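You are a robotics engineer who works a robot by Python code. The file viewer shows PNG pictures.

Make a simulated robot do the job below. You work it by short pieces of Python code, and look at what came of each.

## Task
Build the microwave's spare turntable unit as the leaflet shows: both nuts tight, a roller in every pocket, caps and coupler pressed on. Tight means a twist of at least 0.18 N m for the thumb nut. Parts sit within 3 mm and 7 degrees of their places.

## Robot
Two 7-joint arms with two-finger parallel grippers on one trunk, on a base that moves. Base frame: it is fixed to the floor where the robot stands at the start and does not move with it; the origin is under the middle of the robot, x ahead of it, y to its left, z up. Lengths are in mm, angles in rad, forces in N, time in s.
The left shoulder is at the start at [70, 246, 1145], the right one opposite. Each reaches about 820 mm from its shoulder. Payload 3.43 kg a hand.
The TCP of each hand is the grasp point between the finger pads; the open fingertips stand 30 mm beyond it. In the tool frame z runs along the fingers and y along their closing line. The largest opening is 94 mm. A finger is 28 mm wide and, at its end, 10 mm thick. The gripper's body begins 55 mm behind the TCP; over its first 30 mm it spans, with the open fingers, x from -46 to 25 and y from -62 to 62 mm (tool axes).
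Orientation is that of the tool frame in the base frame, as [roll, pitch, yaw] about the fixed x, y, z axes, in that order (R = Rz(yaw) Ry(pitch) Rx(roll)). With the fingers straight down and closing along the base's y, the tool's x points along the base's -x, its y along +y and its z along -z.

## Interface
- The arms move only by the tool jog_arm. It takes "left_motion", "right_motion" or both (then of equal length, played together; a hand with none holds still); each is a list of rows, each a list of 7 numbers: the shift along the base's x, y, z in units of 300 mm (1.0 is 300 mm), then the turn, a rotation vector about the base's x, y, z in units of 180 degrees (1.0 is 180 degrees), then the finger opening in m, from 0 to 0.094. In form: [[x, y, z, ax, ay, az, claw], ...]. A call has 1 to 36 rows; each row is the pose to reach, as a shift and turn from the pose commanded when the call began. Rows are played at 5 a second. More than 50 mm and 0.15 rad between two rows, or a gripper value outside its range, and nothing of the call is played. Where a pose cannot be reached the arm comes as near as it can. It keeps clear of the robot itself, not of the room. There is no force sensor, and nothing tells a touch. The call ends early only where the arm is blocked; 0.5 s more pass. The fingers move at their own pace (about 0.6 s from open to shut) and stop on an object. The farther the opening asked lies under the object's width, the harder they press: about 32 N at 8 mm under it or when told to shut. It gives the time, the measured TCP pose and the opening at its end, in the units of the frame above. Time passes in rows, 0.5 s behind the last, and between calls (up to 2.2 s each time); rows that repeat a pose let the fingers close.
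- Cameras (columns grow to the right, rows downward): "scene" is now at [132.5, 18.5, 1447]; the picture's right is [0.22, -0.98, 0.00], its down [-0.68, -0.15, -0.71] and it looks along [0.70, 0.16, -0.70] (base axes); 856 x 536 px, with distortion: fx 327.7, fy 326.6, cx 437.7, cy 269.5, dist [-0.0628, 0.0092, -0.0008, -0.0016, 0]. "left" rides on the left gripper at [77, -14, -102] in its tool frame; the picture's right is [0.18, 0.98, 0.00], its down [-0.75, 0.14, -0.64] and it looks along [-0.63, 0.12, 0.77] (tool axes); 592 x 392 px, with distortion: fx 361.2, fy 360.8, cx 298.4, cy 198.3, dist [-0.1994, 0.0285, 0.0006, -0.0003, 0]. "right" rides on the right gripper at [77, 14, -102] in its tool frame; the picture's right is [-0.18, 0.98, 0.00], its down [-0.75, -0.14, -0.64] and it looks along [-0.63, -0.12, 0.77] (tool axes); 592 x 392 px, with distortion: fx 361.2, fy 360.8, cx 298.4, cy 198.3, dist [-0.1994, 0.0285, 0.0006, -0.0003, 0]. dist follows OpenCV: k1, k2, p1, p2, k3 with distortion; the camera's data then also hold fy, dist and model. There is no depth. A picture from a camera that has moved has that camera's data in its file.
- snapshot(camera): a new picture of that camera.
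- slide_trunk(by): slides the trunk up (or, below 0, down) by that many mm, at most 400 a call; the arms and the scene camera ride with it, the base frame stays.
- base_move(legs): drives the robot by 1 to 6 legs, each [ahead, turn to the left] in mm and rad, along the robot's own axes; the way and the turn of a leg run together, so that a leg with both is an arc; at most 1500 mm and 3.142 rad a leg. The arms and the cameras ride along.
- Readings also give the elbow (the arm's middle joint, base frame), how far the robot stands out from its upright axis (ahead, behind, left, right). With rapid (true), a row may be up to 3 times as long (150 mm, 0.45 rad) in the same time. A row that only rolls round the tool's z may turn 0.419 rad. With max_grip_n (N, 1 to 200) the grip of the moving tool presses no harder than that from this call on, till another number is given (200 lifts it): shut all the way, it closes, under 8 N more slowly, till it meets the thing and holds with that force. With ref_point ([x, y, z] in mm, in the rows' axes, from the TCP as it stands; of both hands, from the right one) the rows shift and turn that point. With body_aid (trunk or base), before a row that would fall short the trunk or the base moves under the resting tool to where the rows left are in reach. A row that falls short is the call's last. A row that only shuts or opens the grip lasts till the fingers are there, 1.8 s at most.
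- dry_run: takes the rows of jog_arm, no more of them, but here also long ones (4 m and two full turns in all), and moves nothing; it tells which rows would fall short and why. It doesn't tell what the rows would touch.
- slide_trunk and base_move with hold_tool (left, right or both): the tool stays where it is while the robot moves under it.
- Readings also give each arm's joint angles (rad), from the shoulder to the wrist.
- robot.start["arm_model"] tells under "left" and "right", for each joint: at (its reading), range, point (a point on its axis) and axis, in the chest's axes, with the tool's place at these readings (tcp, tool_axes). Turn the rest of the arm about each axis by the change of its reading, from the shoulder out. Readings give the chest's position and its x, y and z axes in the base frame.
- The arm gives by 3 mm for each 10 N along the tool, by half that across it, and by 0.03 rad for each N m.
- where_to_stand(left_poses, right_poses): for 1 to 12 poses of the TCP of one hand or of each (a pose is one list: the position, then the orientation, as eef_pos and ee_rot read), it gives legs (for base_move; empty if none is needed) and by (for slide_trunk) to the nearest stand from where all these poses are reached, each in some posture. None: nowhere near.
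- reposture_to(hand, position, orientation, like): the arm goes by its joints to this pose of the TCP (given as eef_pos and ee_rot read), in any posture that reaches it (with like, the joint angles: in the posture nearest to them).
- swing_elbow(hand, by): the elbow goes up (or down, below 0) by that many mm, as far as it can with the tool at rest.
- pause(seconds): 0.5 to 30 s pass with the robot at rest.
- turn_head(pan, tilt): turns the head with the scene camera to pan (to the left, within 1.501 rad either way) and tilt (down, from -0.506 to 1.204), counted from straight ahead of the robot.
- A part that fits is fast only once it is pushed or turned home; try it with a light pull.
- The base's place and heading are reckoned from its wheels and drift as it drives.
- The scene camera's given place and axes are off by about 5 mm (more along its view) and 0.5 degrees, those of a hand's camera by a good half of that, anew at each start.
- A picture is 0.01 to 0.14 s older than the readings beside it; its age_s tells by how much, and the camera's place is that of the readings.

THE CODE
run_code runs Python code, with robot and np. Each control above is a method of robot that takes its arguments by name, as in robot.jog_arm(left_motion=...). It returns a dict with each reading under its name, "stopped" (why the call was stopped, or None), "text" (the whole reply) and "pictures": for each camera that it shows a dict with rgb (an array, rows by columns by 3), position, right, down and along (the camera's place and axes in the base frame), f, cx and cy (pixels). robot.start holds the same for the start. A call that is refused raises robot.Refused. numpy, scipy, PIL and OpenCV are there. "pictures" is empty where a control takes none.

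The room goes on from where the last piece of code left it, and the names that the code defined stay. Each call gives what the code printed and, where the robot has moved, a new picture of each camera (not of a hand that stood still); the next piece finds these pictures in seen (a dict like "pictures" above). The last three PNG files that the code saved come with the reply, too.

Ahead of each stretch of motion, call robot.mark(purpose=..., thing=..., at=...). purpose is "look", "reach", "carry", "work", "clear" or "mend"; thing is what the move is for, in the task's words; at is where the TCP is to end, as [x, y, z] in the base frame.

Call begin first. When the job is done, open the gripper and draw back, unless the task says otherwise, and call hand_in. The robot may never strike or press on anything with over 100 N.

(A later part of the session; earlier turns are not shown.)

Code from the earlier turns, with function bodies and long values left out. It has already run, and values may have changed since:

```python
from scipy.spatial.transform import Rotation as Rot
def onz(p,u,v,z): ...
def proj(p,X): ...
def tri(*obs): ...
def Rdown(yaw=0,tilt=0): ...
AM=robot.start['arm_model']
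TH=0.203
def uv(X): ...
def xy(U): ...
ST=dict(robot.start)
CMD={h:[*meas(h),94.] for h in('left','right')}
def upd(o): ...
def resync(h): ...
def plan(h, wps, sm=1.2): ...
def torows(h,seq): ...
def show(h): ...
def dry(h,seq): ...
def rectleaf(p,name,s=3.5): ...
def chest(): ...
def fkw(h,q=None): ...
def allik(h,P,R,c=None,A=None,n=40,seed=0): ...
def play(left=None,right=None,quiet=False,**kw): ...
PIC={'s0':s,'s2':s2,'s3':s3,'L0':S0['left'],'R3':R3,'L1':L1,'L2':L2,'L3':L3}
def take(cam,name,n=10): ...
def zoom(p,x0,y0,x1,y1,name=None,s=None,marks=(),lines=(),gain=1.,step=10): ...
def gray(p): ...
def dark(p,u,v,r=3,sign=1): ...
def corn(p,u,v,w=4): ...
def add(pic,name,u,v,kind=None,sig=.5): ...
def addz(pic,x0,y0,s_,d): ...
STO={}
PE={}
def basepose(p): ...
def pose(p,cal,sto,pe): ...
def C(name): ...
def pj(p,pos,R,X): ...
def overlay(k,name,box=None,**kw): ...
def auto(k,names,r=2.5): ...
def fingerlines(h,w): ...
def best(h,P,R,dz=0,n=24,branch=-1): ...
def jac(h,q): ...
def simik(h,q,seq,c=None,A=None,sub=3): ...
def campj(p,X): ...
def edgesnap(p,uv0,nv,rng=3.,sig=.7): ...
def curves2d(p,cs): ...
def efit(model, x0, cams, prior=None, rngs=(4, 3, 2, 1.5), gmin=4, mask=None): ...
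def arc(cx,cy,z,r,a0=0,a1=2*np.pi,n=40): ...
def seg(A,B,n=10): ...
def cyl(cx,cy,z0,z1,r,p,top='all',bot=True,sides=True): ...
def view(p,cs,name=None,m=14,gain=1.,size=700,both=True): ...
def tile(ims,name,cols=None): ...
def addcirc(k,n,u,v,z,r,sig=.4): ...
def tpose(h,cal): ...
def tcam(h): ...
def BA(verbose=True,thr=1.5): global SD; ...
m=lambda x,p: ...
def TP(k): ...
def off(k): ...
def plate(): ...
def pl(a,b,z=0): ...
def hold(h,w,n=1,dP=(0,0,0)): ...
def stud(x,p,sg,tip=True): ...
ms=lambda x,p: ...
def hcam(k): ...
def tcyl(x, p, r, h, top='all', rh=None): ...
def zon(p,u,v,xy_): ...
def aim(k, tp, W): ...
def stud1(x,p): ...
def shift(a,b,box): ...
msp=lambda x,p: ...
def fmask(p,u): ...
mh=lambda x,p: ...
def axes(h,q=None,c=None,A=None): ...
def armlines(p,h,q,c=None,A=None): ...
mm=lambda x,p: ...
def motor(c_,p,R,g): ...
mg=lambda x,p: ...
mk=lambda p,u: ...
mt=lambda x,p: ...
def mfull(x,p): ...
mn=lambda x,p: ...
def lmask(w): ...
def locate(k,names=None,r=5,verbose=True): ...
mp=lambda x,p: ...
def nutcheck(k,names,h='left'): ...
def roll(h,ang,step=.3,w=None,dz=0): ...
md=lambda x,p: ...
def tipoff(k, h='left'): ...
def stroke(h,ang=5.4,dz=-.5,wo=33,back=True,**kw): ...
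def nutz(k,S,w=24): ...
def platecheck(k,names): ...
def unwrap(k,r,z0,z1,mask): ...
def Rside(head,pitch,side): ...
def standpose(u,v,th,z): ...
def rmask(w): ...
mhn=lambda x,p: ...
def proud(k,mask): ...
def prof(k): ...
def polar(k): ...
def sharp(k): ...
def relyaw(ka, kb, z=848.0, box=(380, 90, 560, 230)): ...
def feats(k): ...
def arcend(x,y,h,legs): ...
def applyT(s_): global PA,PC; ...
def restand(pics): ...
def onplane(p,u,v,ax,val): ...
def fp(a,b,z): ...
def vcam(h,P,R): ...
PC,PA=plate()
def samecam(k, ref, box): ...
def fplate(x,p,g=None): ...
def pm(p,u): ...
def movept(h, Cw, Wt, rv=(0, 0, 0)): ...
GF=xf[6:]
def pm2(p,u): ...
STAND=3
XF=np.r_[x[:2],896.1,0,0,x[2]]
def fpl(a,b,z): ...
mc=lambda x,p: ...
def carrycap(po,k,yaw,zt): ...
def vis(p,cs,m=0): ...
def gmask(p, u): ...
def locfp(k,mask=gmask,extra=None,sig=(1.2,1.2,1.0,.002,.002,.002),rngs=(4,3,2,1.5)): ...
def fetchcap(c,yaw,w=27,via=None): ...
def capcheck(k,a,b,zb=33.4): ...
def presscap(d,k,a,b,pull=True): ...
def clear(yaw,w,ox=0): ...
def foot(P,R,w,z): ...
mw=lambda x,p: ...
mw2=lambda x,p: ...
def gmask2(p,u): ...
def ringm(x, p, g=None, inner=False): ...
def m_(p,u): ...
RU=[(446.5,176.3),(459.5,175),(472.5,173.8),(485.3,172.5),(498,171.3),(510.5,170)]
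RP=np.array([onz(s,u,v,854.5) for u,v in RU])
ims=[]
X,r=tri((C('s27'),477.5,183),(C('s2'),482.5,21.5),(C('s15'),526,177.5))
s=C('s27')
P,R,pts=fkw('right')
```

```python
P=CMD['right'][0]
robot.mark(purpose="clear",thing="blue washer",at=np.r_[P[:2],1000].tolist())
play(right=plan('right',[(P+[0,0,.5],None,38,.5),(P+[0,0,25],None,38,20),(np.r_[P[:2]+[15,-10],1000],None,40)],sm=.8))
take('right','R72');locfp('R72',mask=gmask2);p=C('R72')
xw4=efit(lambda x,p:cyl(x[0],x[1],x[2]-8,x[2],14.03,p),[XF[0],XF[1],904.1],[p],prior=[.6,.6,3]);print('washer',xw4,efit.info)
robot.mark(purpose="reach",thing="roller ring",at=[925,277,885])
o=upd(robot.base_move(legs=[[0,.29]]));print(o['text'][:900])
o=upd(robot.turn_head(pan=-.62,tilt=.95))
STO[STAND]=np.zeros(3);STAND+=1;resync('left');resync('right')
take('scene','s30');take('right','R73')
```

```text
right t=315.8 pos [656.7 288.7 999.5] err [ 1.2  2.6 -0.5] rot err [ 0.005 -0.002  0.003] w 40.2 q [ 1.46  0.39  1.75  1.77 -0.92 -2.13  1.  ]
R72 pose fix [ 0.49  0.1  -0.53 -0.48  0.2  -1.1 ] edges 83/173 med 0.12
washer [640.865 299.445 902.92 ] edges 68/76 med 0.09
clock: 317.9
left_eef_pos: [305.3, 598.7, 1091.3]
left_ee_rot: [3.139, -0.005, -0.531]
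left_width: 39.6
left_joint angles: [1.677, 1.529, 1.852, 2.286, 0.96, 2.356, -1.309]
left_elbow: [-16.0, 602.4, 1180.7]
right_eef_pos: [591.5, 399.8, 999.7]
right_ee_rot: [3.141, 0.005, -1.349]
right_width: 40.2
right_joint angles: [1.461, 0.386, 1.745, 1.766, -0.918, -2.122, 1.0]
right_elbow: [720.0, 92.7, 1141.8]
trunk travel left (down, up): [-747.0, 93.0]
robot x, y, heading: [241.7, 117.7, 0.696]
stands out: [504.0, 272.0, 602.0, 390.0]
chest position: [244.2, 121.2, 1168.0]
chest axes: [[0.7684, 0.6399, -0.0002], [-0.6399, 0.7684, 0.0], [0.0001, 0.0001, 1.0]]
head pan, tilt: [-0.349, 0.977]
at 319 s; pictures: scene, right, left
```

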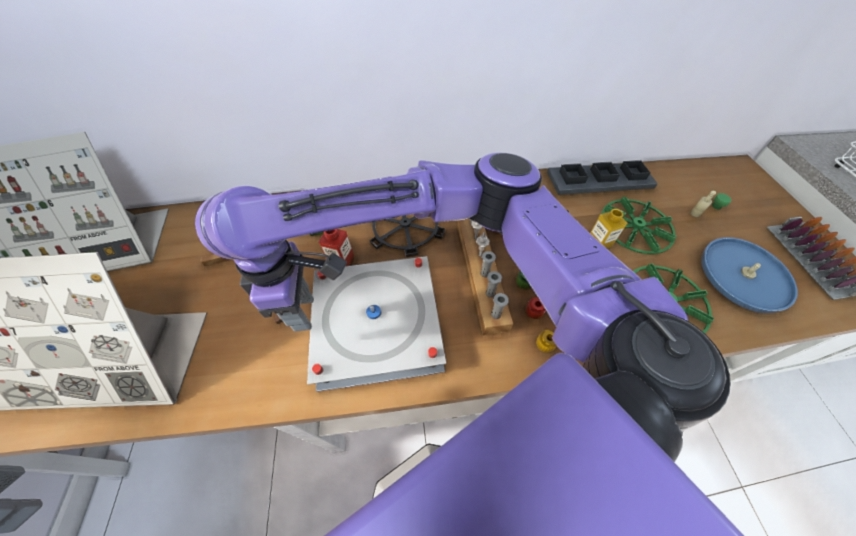

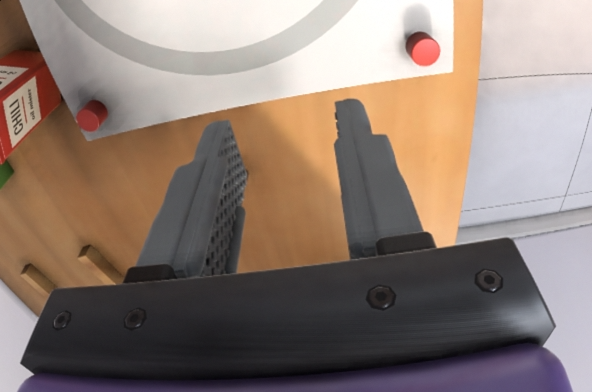

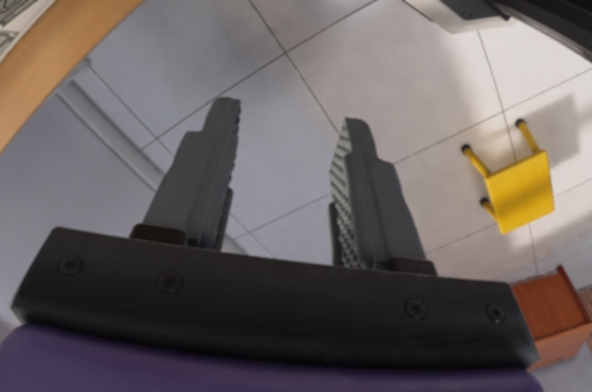

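```python
def capsm(x):
    R=Rot.from_euler('xyz',x[3:6]).as_matrix()
    return [arc(a,b,14,7.6,n=16)@R.T+x[:3] for a in(100,-100) for b in(100,-100)]
res={}
for k,mk in(('s30',lambda p,u:~((u[:,0]<316)&(u[:,1]<335))&(u[:,1]>255)),('R73',lambda p,u:(u[:,1]<135)&~((u[:,0]>195)&(u[:,0]<380)&(u[:,1]>95)))):
    p=C(k);cs=vis(p,fplate(np.array(XF),p,GF),m=5)
    def model(x,p):
        Z=Rot.from_euler('z',x[3]).as_matrix();return [(X-XF[:3])@Z.T+XF[:3]+x[:3] for X in cs]
    x=efit(model,np.zeros(4),[p],prior=[8,8,.7,.02],rngs=(8,5,3,2,1.5),mask=mk);print(k,x,efit.info);res[k]=x
    if k=='R73': zoom(p,0,0,592,200,'b.png',s=2,lines=[campj(p,X) for X in model(x,p)],step=20)
p=C('s27');cs=vis(p,fplate(np.array(XF),p,GF),m=5);print('s27',efit(model,np.zeros(4),[p],prior=[8,8,.7,.02],rngs=(3,2,1.5)))
zoom(PIC['s30'],0,250,180,420,'a.png',s=7)
```

```text
s30 [-1.038  2.225 -0.159  0.005] edges 194/246 med 0.08
R73 [-1.466  1.883  0.893  0.006] edges 55/82 med 0.15
s27 [-0.173 -0.099  0.386 -0.   ]
at 319 s; pictures: b.png, a.png
```

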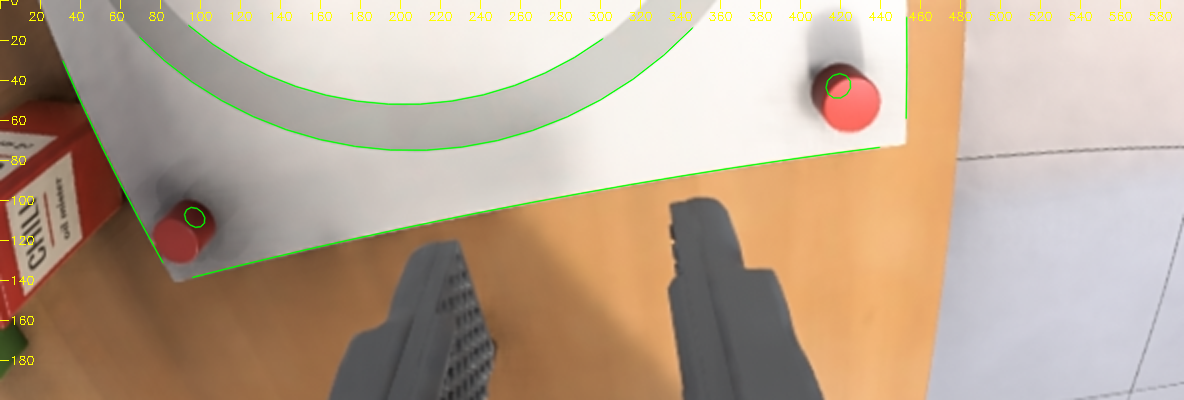

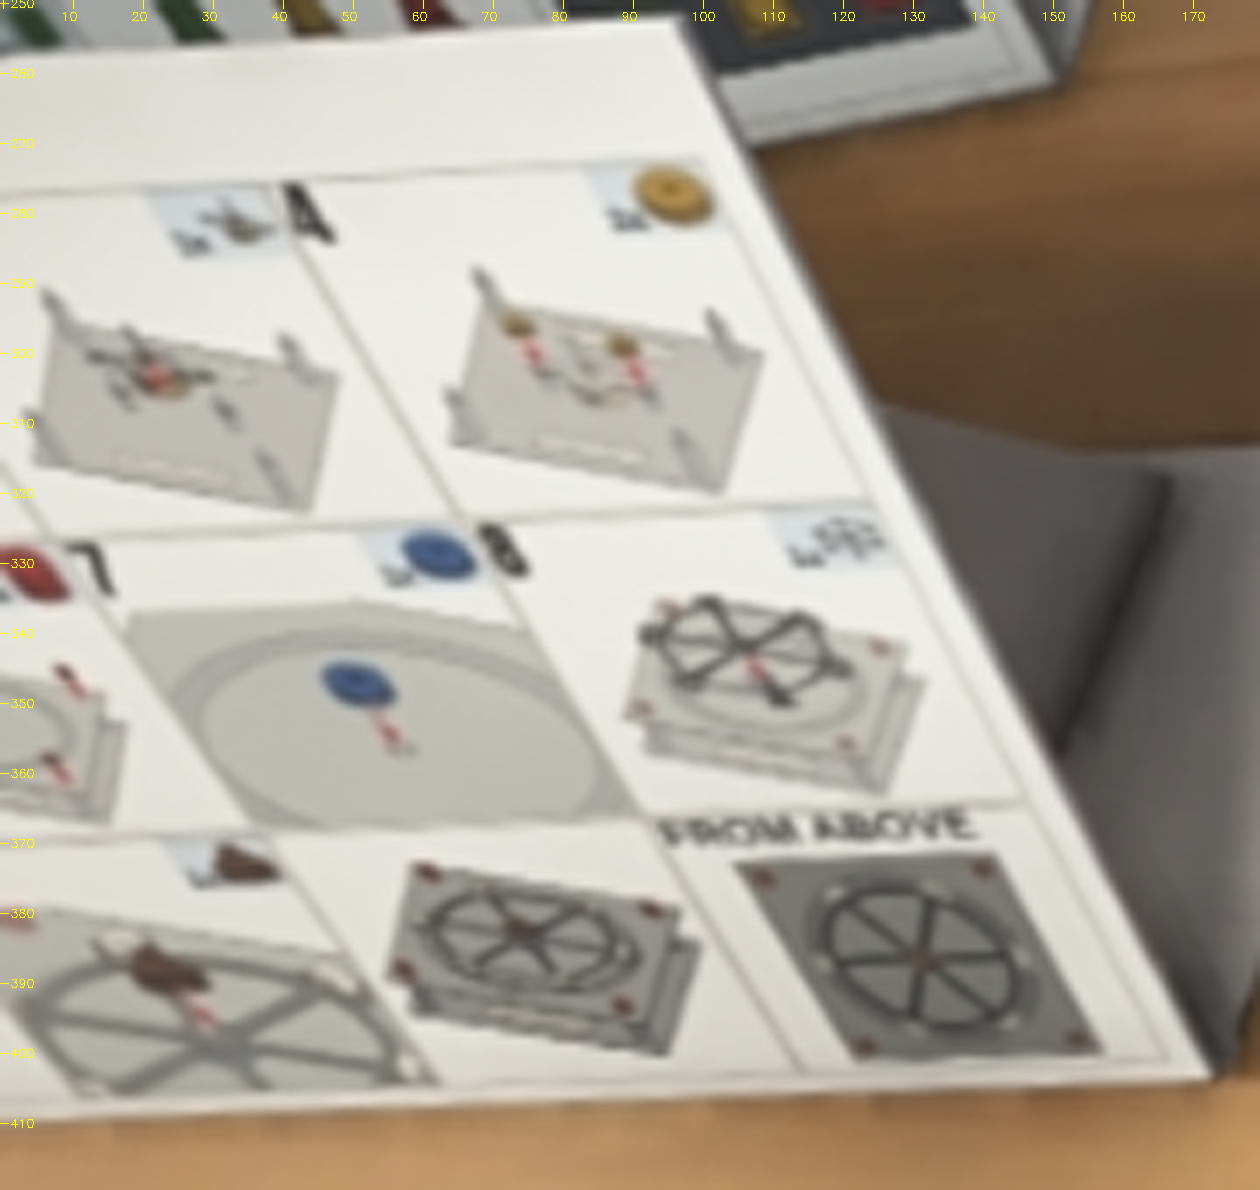

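```python
s_=np.array([-.55,.77,.0055]);Z=Rot.from_euler('z',s_[2]).as_matrix();c0=np.array([400,200,0.])
Tn=lambda X:Z@(np.array(X,float)-c0)+c0+np.r_[s_[:2],0]
applyT(s_);XF=np.array(XF,float);XF[:3]=Tn(XF[:3]);XF[5]+=s_[2];RP=np.array([Tn(X) for X in RP]);TH+=s_[2]
ringc=Tn([924.5,277.5,855]);ringa=.269+s_[2];print(XF,PC,PA,ringc,TH)
# ring must turn by +0.48 or -0.57
tgt=XF[5]+np.pi/6;print(tgt-ringa)
for y0,y1 in((ringa+np.pi/6,tgt+np.pi/6),(ringa+np.pi/2,tgt+np.pi/2),(ringa+np.pi/2,tgt+np.pi/6)):
    P=CMD['right'][0];T=np.r_[ringc[:2],925]
    seq=plan('right',[([700,330,1015],None,None),(T+[-40,0,70],Rdown(y0),None),(T+[0,0,-45],None,None),(T+[0,0,70],None,None),(np.r_[XF[:2],990],Rdown(y1),None),(np.r_[XF[:2],935],None,None)])
    print(y0,y1,len(seq),dry('right',seq))
```

```text
[640.196 301.509 896.1     0.      0.      0.231] [639.893 301.564 848.206] 0.2308540469837656 [923.516 281.154 855.   ] 0.20850000000000002
0.48054943021754054
0.7980987755982989 1.2786482058158395 25 every row is in reach
1.8452963267948965 2.325845757012437 22 every row is in reach
1.8452963267948965 1.2786482058158395 22 every row is in reach
at 319 s; pictures: scene
```

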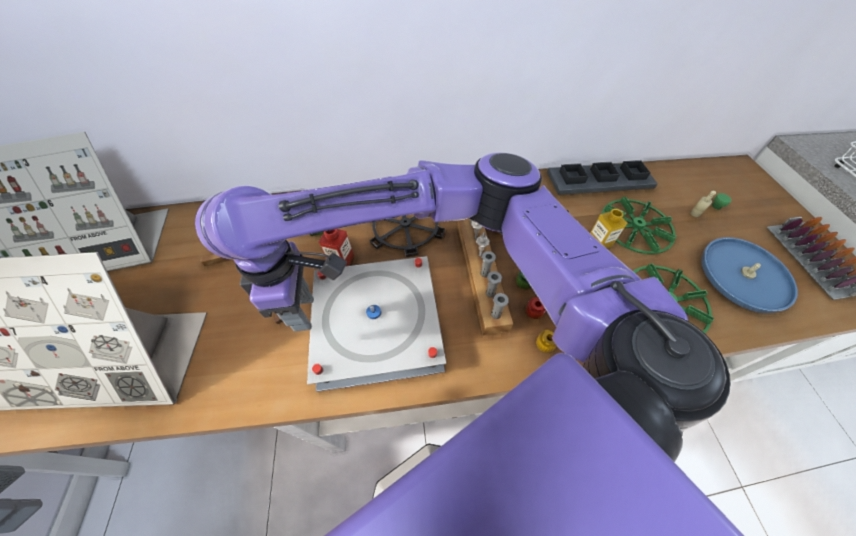

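```python
yaw=ringa+np.pi/2;T=np.r_[ringc[:2]+[0,-1],922]
robot.mark(purpose="reach",thing="roller ring",at=np.r_[T[:2],880].tolist())
play(right=plan('right',[([760,320,1005],None,None),(T+[-25,5,55],Rdown(yaw),38),(T+[0,0,14],None,None,30),(T,None,None,12)]))
take('right','R74');take('scene','s31');p=C('R74');print(off('R74'))
g0=[15.3,14.2,4.2,9,5,76.5,83.5,9,83,100,14.7]
zoom(p,0,0,592,300,'a.png',s=3,gain=1.6,step=20,lines=[campj(p,X) for X in vis(p,ringm(np.r_[ringc[:2],840.3,ringa],p,g0))])
```

```text
right t=322.0 pos [923.3 279.8 921.5] err [-0.2 -0.4 -0.5] rot err [-0.    -0.003 -0.004] w 38.2 q [ 1.23  0.68  2.    1.12 -1.24 -2.01 -0.11]
(array([0.251, 0.89 , 0.944]), array([0.001, 0.002, 0.003]))
at 322 s; pictures: scene, right, a.png
```

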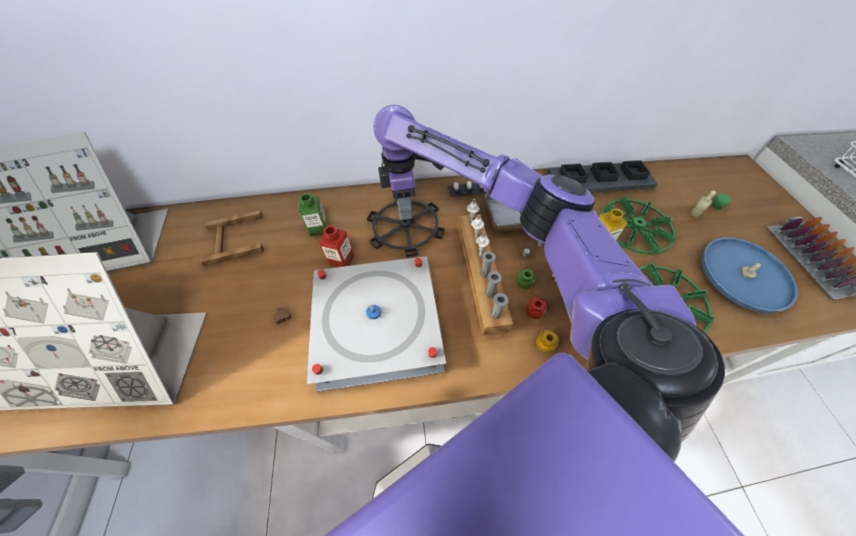

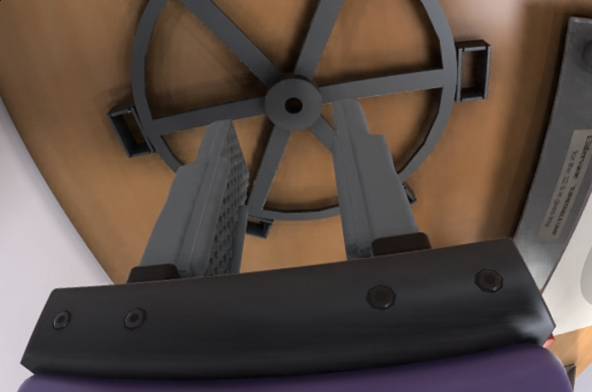

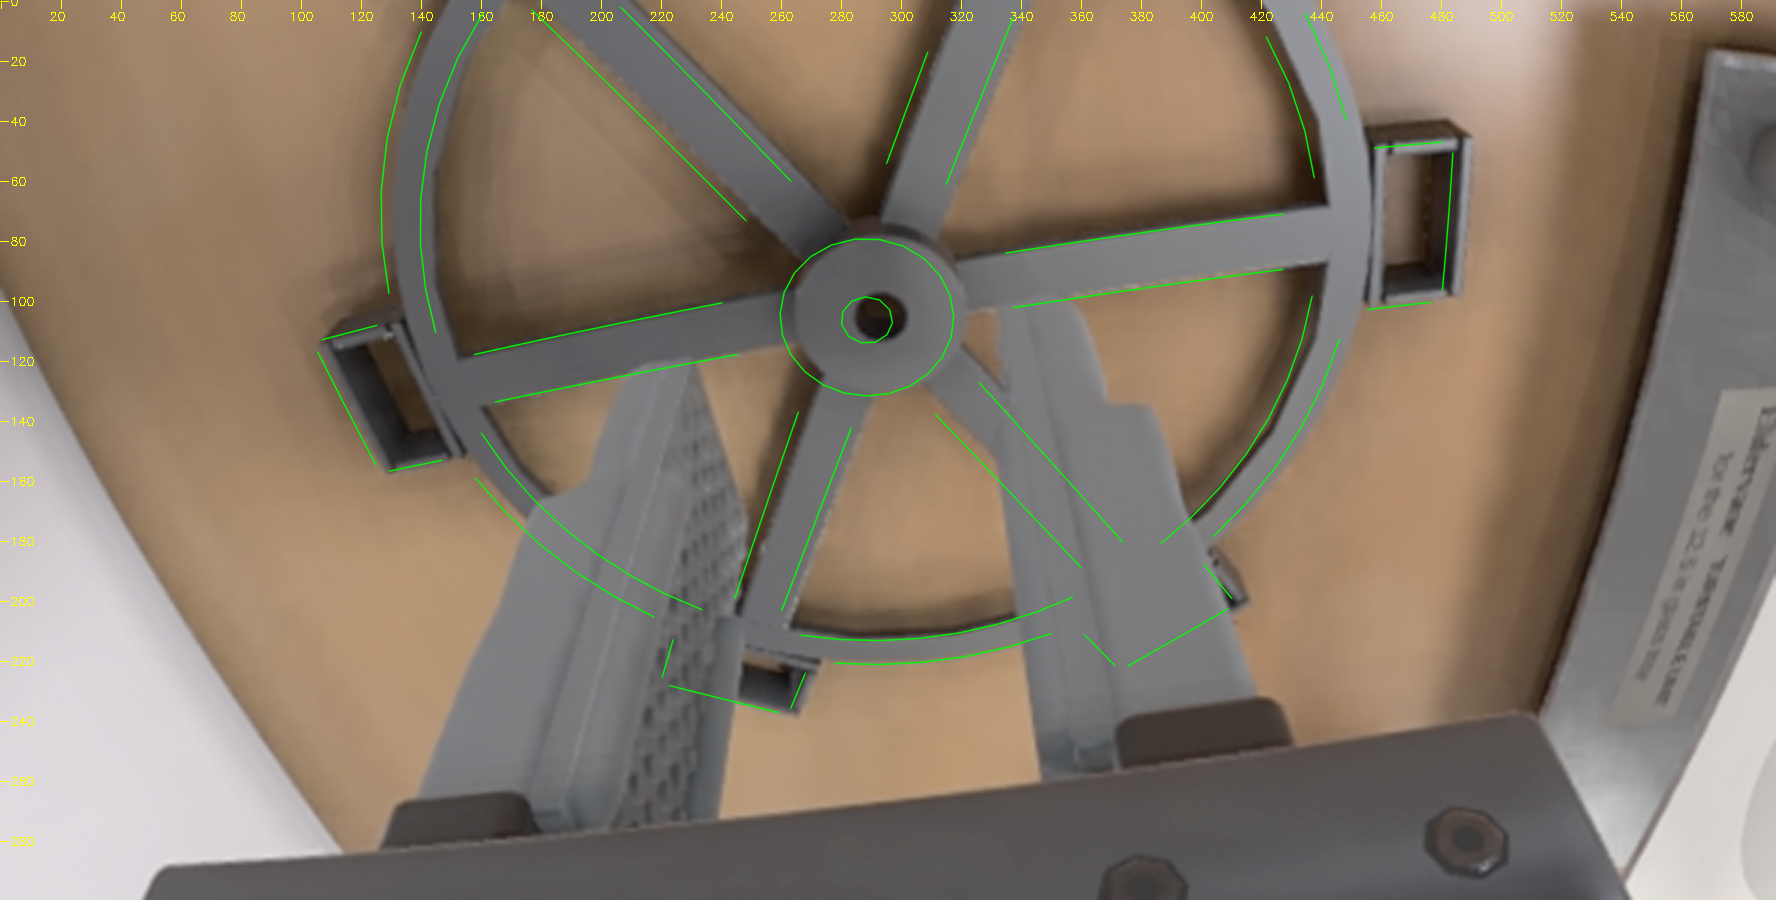

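```python
def gmw(w):
    t=tcam('right')
    def m(p,u):
        x,y=u[:,0],u[:,1];d=(w-27)/2
        L=(x>np.interp(y,[110,160,265],[214,190,150])-d*np.interp(y,[110,265],[2.5,4]))&(x<np.interp(y,[110,170,275],[250,267,267])-d*2.6)&(y>108+d*.4)
        R_=(x>np.interp(y,[95,150,265],[312,309,315])+d*2.5)&(x<np.interp(y,[95,140,240],[352,372,402])+d*np.interp(y,[95,240],[2.5,4]))&(y>96-d*.4)
        return ~(L|R_|(y>np.interp(x,[0,510,592],[288,228,228])))&(x>3)&(x<589)&(y>3)
    return m
def ringv(x,p,g=None): return ringm(x,p,g)
p=C('R74');m38=gmw(38)
x0=np.r_[921.3,280.5,840.3,ringa,g0]
xr=efit(ringm,x0,[p],prior=[5,5,.05,.1,3,2,1,.1,2,3,3,.3,.1,3,2],rngs=(3,2,1.5),mask=m38);print(xr,efit.info)
zoom(p,430,25,510,115,'a.png',s=11,gain=1.8)
zoom(p,95,90,175,170,'b.png',s=11,gain=1.8)
zoom(p,90,0,510,260,'c.png',s=3,gain=1.6,step=20,lines=[campj(p,X) for X in vis(p,ringm(xr,p))])
```

```text
[921.288 280.526 840.3     0.279  14.954  14.087   4.331   9.011   4.924  76.347  83.447   8.896  83.     99.759  14.572] edges 150/258 med 0.13
at 322 s; pictures: a.png, b.png, c.png
```

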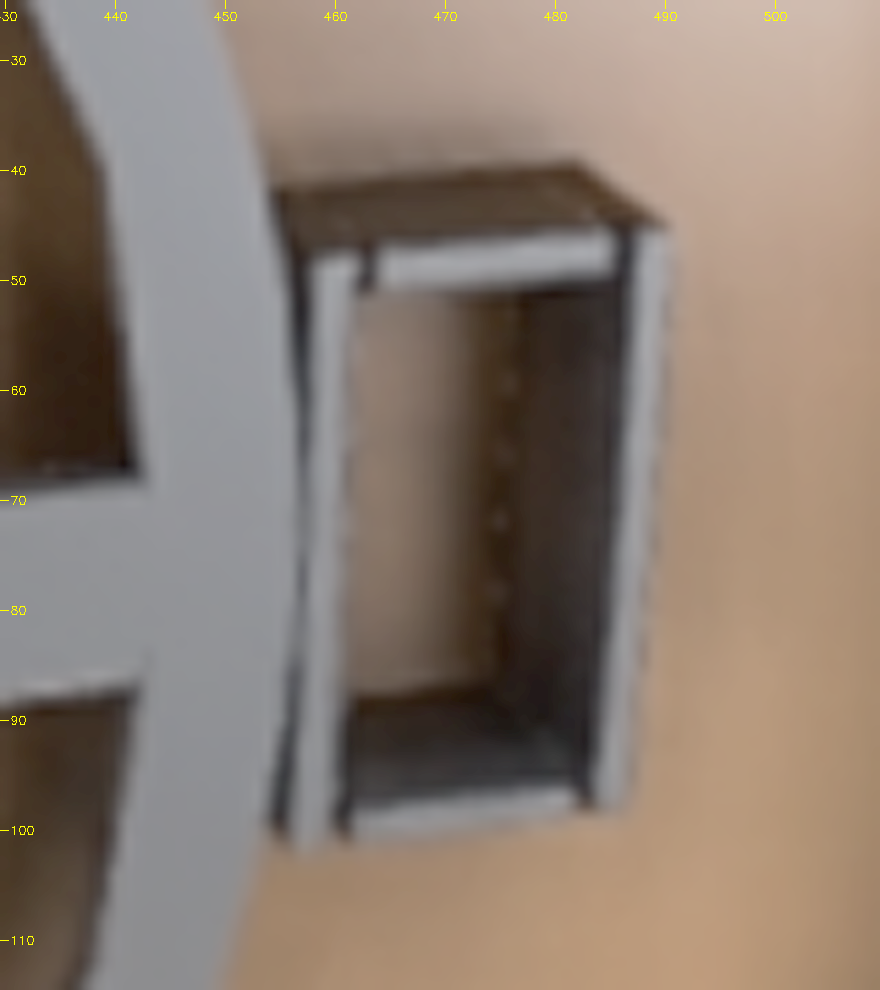

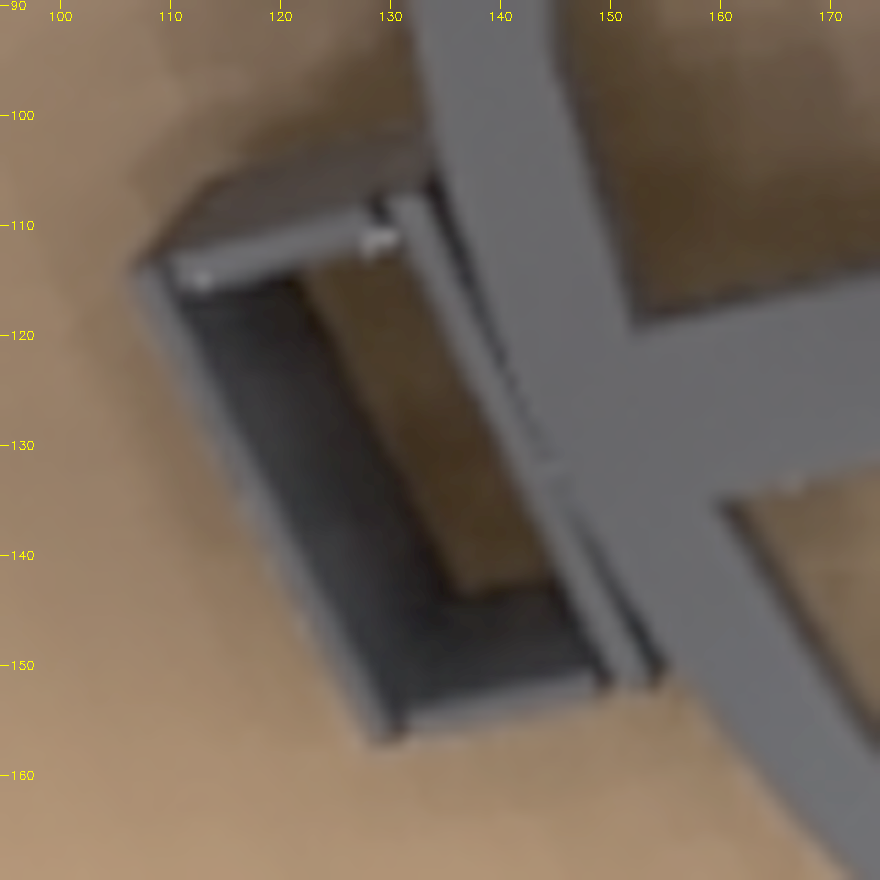

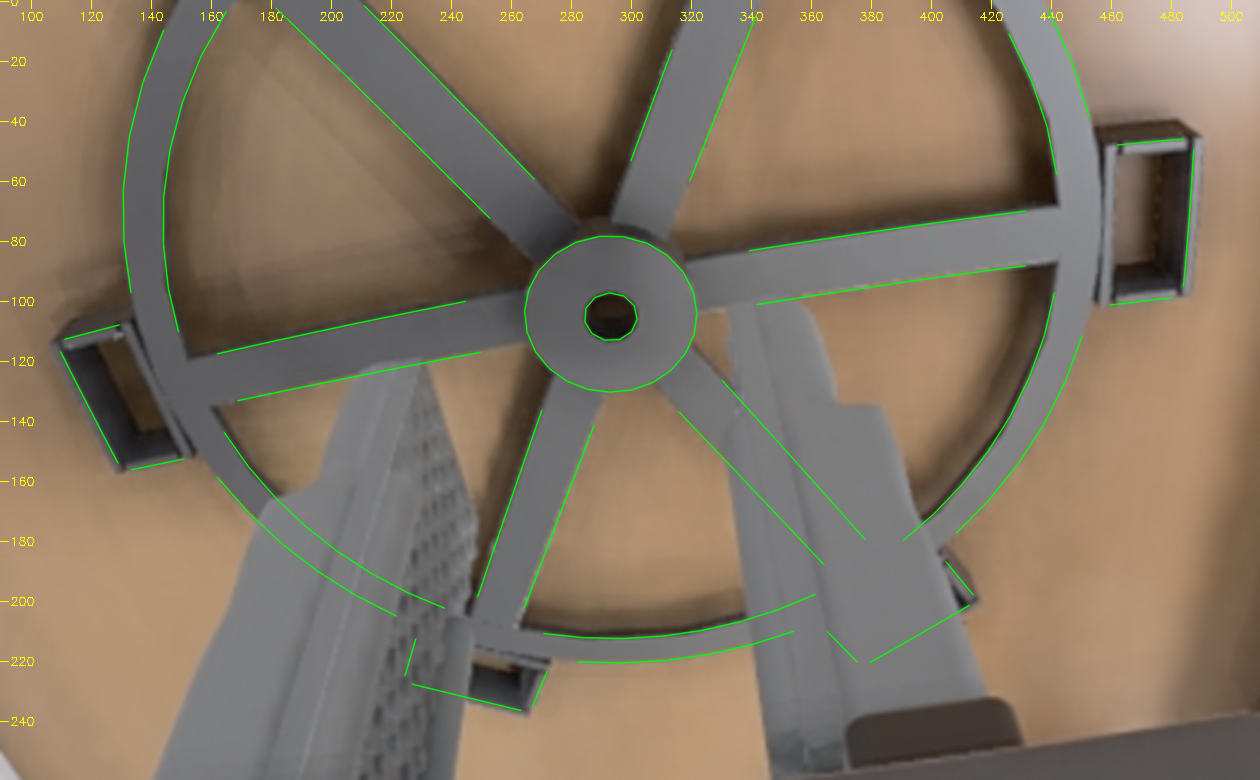

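```python
Zr=Rot.from_euler('z',xr[3]).as_matrix()
loc=lambda X:(Zr.T@(X-xr[:3])).round(1).tolist()
Bc=onz(p,482,39.3,840.3);print(loc(Bc),zon(p,490.7,45.3,Bc[:2]))
Bc=onz(p,114,105.5,840.3);print(loc(Bc),zon(p,106.3,114,Bc[:2]))
for z in(849.3,851):
    print(z,[loc(onz(p,u,v,z)) for u,v in [(490.7,45.3),(487,45.3),(486.7,98.3),(483.5,98),(457.8,47.5),(462,47.5),(455.5,101.5),(459.7,101.5),(473,46.3),(473,50.3),(470,97.5),(470,100.3)]])
    print(z,[loc(onz(p,u,v,z)) for u,v in [(106.3,114),(109.3,113),(127.8,157),(130.5,156.7),(129.8,107.7),(132.8,106.8),(150.3,152),(153.3,151.5),(119,110.5),(120,114.3),(140,152.3),(140,154.8)]])
print('inner bottom',[loc(onz(p,u,v,840.3)) for u,v in[(476.5,52),(475,87),(462,88),(121.5,114.5),(136.3,143.8),(144,142.5)]])
P,R=TP('R74');ht=R.T@(np.r_[xr[:2],840.3+xr[4]]-P);print('hub top in tool',ht)
```

```text
[-100.7, -15.0, 0.0] (np.float64(850.5362444326739), np.float64(0.05358045904734482))
[99.9, -15.0, 0.0] (np.float64(850.7324346694172), np.float64(0.06574989979668558))
849.3 [[-101.4, -14.6, 9.0], [-99.4, -14.8, 9.0], [-101.5, 14.7, 9.0], [-99.6, 14.3, 9.0], [-83.8, -15.0, 9.0], [-86.0, -14.8, 9.0], [-83.7, 14.4, 9.0], [-86.1, 14.7, 9.0], [-91.8, -14.9, 9.0], [-91.9, -12.8, 9.0], [-91.7, 13.1, 9.0], [-91.9, 14.7, 9.0]]
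849.3 [[100.9, -14.6, 9.0], [98.8, -14.7, 9.0], [101.4, 14.3, 9.0], [99.6, 14.5, 9.0], [85.6, -14.6, 9.0], [83.7, -14.7, 9.0], [86.1, 14.1, 9.0], [84.2, 14.2, 9.0], [92.5, -14.6, 9.0], [93.0, -12.4, 9.0], [92.4, 13.0, 9.0], [93.1, 14.6, 9.0]]
851 [[-100.5, -15.2, 10.7], [-98.5, -15.4, 10.7], [-100.6, 13.8, 10.7], [-98.7, 13.4, 10.7], [-83.1, -15.6, 10.7], [-85.3, -15.4, 10.7], [-83.0, 13.5, 10.7], [-85.4, 13.8, 10.7], [-91.1, -15.5, 10.7], [-91.1, -13.4, 10.7], [-91.0, 12.2, 10.7], [-91.1, 13.8, 10.7]]
851 [[99.7, -15.2, 10.7], [97.7, -15.3, 10.7], [100.2, 13.4, 10.7], [98.4, 13.6, 10.7], [84.6, -15.2, 10.7], [82.7, -15.3, 10.7], [85.0, 13.2, 10.7], [83.1, 13.3, 10.7], [91.4, -15.2, 10.7], [91.9, -13.0, 10.7], [91.3, 12.1, 10.7], [92.0, 13.7, 10.7]]
inner bottom [[-97.9, -8.3, 0.0], [-98.3, 11.7, 0.0], [-90.7, 11.4, 0.0], [97.9, -8.6, 0.0], [97.8, 11.6, 0.0], [92.6, 11.8, 0.0]]
hub top in tool [-1.824  1.687 65.797]
at 322 s; pictures: none, as the robot has not moved
```

```python
GR=[16.0,14.0,4.25,10.0,4.95,75.9,83.0,10.0,83.5,100.3,14.6]
P=CMD['right'][0];R=CMD['right'][1];T=np.r_[(P+R@[-1.3,1.6,0])[:2],882.3]
play(right=plan('right',[(T+[0,0,18],None,36,12),(T,None,36,8)]))
take('right','R75');p=C('R75');print(off('R75'))
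def ring6(x,p):
    R=Rot.from_euler('xyz',[x[4],x[5],0]).as_matrix()
    return [X@R.T+x[:3] for X in ringm(np.r_[0,0,0,x[3]],p,GR)]
def fitring(k,x0,w,prior=(3,3,2,.02,.01,.01),extra=None,rngs=(4,3,2,1.5)):
    p=C(k);m=gmw(w);cs0=ring6(np.array(x0),p)
    keep=[i for i,X in enumerate(cs0) if (((X-p['position'])@p['along'])>.65*np.linalg.norm(X-p['position'],axis=1)).all()]
    mm=m if extra is None else (lambda p,u:m(p,u)&extra(p,u))
    x=efit(lambda x,p:[X for i,X in enumerate(ring6(x,p)) if i in keep],x0,[p],prior=prior,rngs=rngs,mask=mm);print(k,'ring',x,efit.info);return x
xr6=fitring('R75',[921.3,280,840.3,.279,0,0],36)
P,R=TP('R75');ht=R.T@(xr6[:3]+[0,0,16]-P);print('hub top in tool',ht)
zoom(p,30,0,560,280,'c.png',s=3,gain=1.6,step=20,lines=[campj(p,X) for X in vis(p,ring6(xr6,p))])
```

```text
right t=323.6 pos [922.6 280.8 881.4] err [ 1.  -0.2 -0.9] rot err [-0.    -0.003 -0.004] w 36.1 q [ 1.17  0.66  2.    1.09 -1.31 -1.91 -0.17]
(array([-0.285,  0.943,  0.912]), array([-0.001,  0.003,  0.003]))
R75 ring [921.202 280.428 840.248   0.28    0.     -0.   ] edges 124/250 med 0.14
hub top in tool [-0.584  0.655 25.137]
at 324 s; pictures: scene, right, c.png
```

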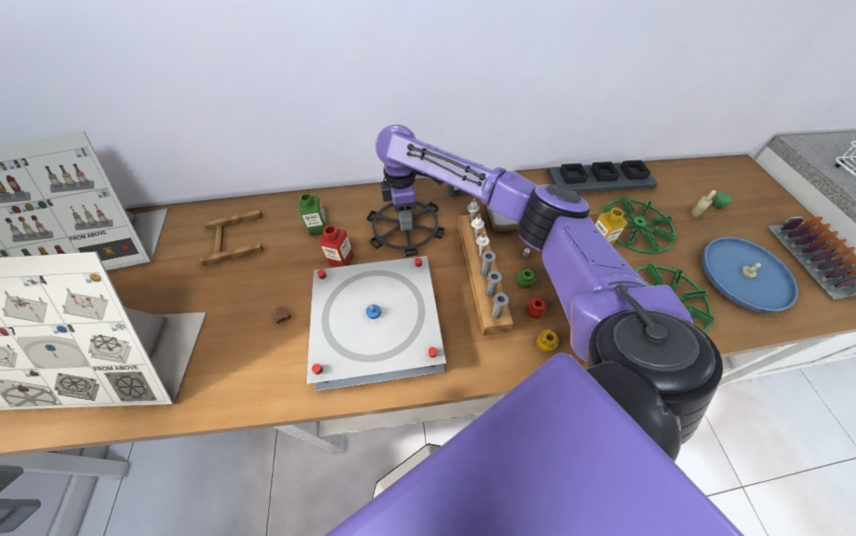

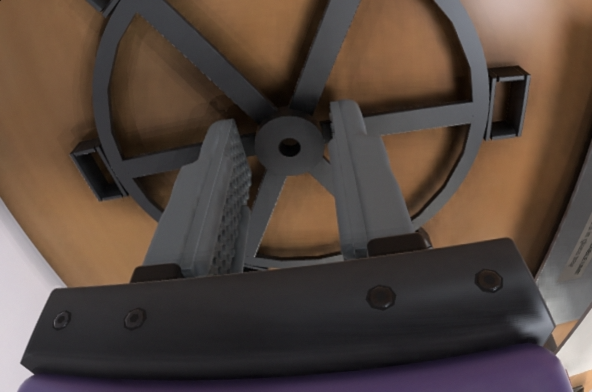

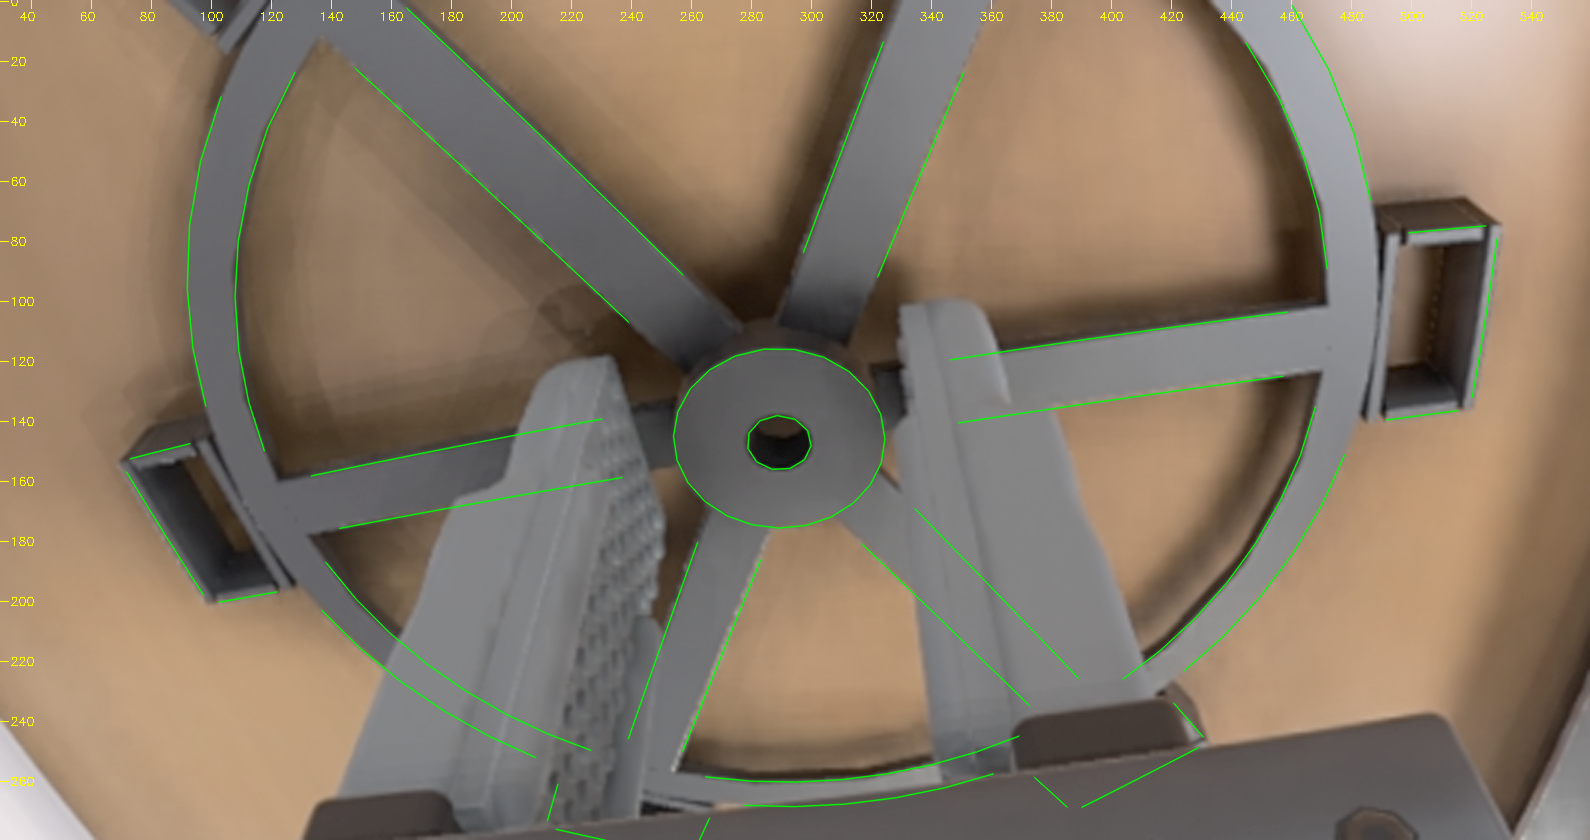

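```python
play(right=hold('right',0,4,CMD['right'][1]@[0,.5,0]))
take('right','R76');x76=fitring('R76',xr6,26)
P=CMD['right'][0];yaw0=ringa+np.pi/2;dy=(XF[5]-np.pi/6)-x76[3];Rn=Rdown(yaw0+dy);print(dy)
T=np.r_[XF[:2],962]-Rn@[-.6,0,0]*[1,1,0]+[0,-1,0]
seq=plan('right',[(P+[0,0,20],None,None,10),(P+[0,-5,110],None,None,30),([860,270,1012],Rdown(yaw0+dy*.25),None,35),([700,285,1012],Rn,None,35),(T+[8,-2,35],None,None,30),(T+[0,0,12],None,None,18),(T,None,None,7)])
t=dry('right',seq);print(t,T)
if 'every row' in t and 24<ST['right_width']<29:
    robot.mark(purpose="carry",thing="roller ring",at=T.tolist())
    play(right=seq);take('right','R77')
```

```text
right t=324.8 pos [921.6 281.  880.4] err [ 0.5  0.2 -1.9] rot err [-0.    -0.003 -0.004] w 26.9 q [ 1.17  0.67  2.    1.1  -1.31 -1.91 -0.17]
R76 ring [921.435 280.814 839.561   0.279  -0.     -0.   ] edges 114/250 med 0.16
-0.5715519329514513
every row is in reach [640.021 299.935 962.   ]
right t=329.0 pos [639.  300.8 960.6] err [-1.   0.9 -1.4] rot err [-0.002 -0.001  0.003] w 26.9 q [ 1.37  0.77  1.72  2.07 -1.02 -2.02  1.37]
at 329 s; pictures: scene, right
```

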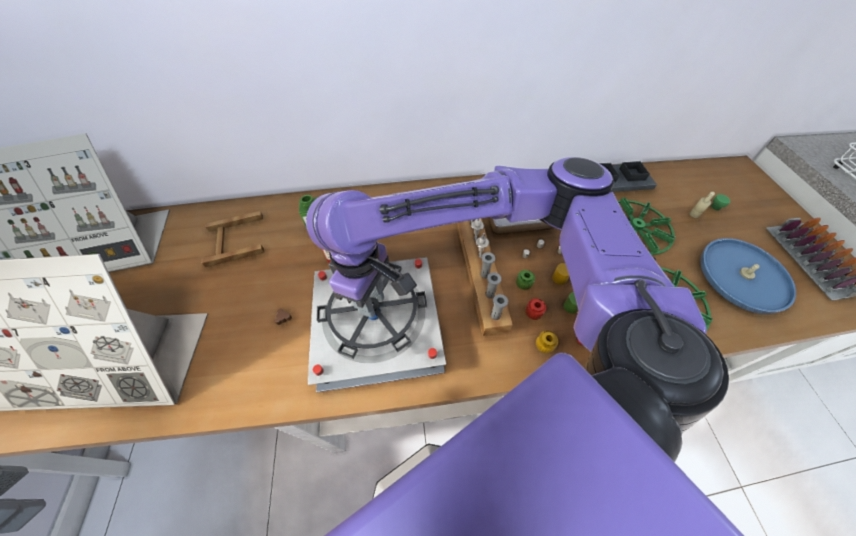

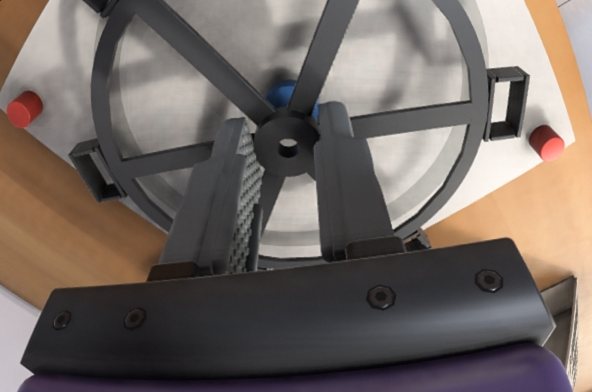

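```python
from scipy.spatial import cKDTree
def ringmask(p,x,d=7):
    cs=vis(p,ring6(np.array(x),p));R=Rot.from_euler('xyz',[x[4],x[5],0]).as_matrix()@Rot.from_euler('z',x[3]).as_matrix()
    pts=[]
    for i in range(6):
        Z=R@Rot.from_euler('z',i*np.pi/3).as_matrix()
        g=np.array([[r,t,z] for r in np.arange(0,84,1.5) for t in(-5,0,5) for z in(7,10)]+[[r,t,z] for r in np.arange(83,102,2) for t in np.arange(-15,15.1,2) for z in(0,5,10)]+[[r*np.cos(a),r*np.sin(a),z] for r in(76,79.5,83) for a in np.arange(0,1.05,.02) for z in(7,10)]+[[r*np.cos(a),r*np.sin(a),z] for r in(5,10,14) for a in np.arange(0,1.05,.1) for z in(6,11,16)])
        pts.append(g@Z.T+x[:3])
    X=np.concatenate(pts);X=X[((X-p['position'])@p['along'])>.62*np.linalg.norm(X-p['position'],axis=1)];tr=cKDTree(campj(p,X))
    return lambda p,u:tr.query(u)[0]>d
def capcs(p):
    out=[]
    for a in(100,-100):
        for b in(100,-100):
            c_=fpl(a,b,0);out+=cyl(c_[0],c_[1],896.1,909.9,7.6,p,bot=False)
    return vis(p,out,m=5)
PE['R77']=np.zeros(6);p=C('R77');P,R=TP('R77')
x77=fitring('R77',np.r_[P+R@[-.6,0,41],XF[5]-np.pi/6,0,0],27)
rm=ringmask(p,x77,5);m27=gmw(27)
locfp('R77',mask=lambda p,u:rm(p,u)&m27(p,u),extra=capcs(p)+[arc(XF[0],XF[1],904.1,14.03,n=60)])
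p=C('R77');P,R=TP('R77');x77=fitring('R77',np.r_[P+R@[-.6,0,41],XF[5]-np.pi/6,0,0],27)
Rr=Rot.from_euler('xyz',[x77[4],x77[5],0]).as_matrix();hb=x77[:3]+Rr@[0,0,6];print('hub bottom',hb,'shaft-hub',XF[:2]-hb[:2],'angle err',x77[3]-(XF[5]-np.pi/6),off('R77'),R.T@(hb-P))
zoom(p,0,0,592,280,'c.png',s=3,gain=1.4,step=20,lines=[campj(p,X) for X in vis(p,fplate(XF,p,GF))+capcs(p)+[arc(XF[0],XF[1],904.1,14.03,n=60)]])
```

```text
R77 ring [639.269 300.117 920.419  -0.285   0.001  -0.   ] edges 95/250 med 0.25
R77 pose fix [-0.54 -1.79 -1.46  8.44 -3.79 -1.58] edges 158/403 med 0.30
R77 ring [639.348 299.418 919.684  -0.286   0.01   -0.004] edges 94/250 med 0.24
hub bottom [639.324 299.361 925.684] shaft-hub [0.872 2.148] angle err 0.006053989560330875 (array([1.064, 1.254, 1.585]), array([-0.005,  0.006, -0.002])) [-0.524 -0.004 34.736]
at 329 s; pictures: c.png
```

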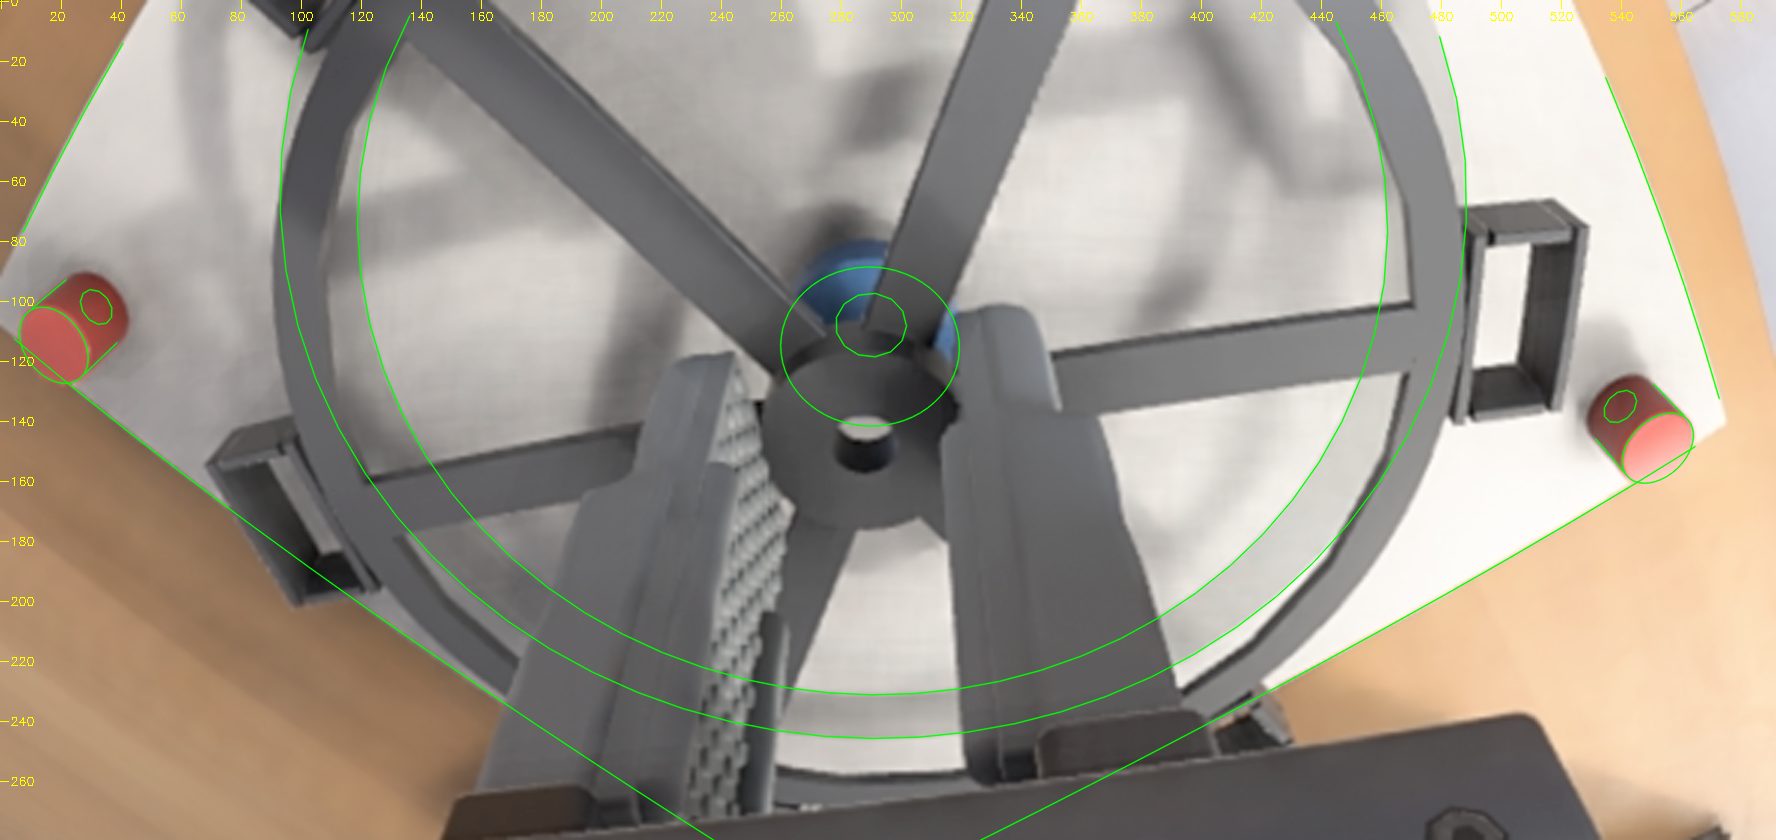

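```python
wm=lambda p,u:rm(p,u)&m27(p,u)&(np.hypot(u[:,0]-290,u[:,1]-110)>45)&(np.hypot(u[:,0]-25,u[:,1]-108)>26)&(np.hypot(u[:,0]-546,u[:,1]-143)>26)
locfp('R77',mask=wm,sig=(1.2,1.2,1,.0012,.0012,.002))
p=C('R77');P,R=TP('R77');hb=P+R@[-.55,0,34.9];print(off('R77'),'shaft-hub',XF[:2]-hb[:2],hb[2])
xw4=efit(lambda x,p:cyl(x[0],x[1],896.1,904.1,14.03,p),[XF[0],XF[1]],[p],prior=[1,1],mask=lambda p,u:(u[:,0]>272)&(u[:,0]<291)&(u[:,1]<100));print('washer',xw4-XF[:2],efit.info)
for a,b in((100,100),(-100,100)):
    for c_ in [fpl(a,b,0),fpl(a,-b,0)]:
        u=campj(p,[c_+[0,0,903]])[0]
        if 10<u[0]<580 and 10<u[1]<200:
            x=efit(lambda x,p:cyl(x[0],x[1],896.1,x[2],7.6,p),[c_[0],c_[1],910],[p],prior=[1,1,1]);print(a,b,x-c_,efit.info)
zoom(p,240,60,340,180,'a.png',s=8,gain=1.6,lines=[campj(p,X) for X in cyl(XF[0],XF[1],896.1,904.1,14.03,p)])
```

```text
R77 pose fix [ 0.31  0.15 -0.45  0.15  0.69 -2.26] edges 47/175 med 0.10
(array([0.613, 0.14 , 1.294]), array([ 0.003,  0.002, -0.001])) shaft-hub [0.574 1.297] 925.8044830442558
washer [-0.608 -0.277] edges 9/76 med 0.10
100 100 [  0.486   0.639 909.746] edges 74/76 med 0.36
-100 100 [  0.193   1.078 909.964] edges 74/76 med 0.25
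at 329 s; pictures: a.png
```

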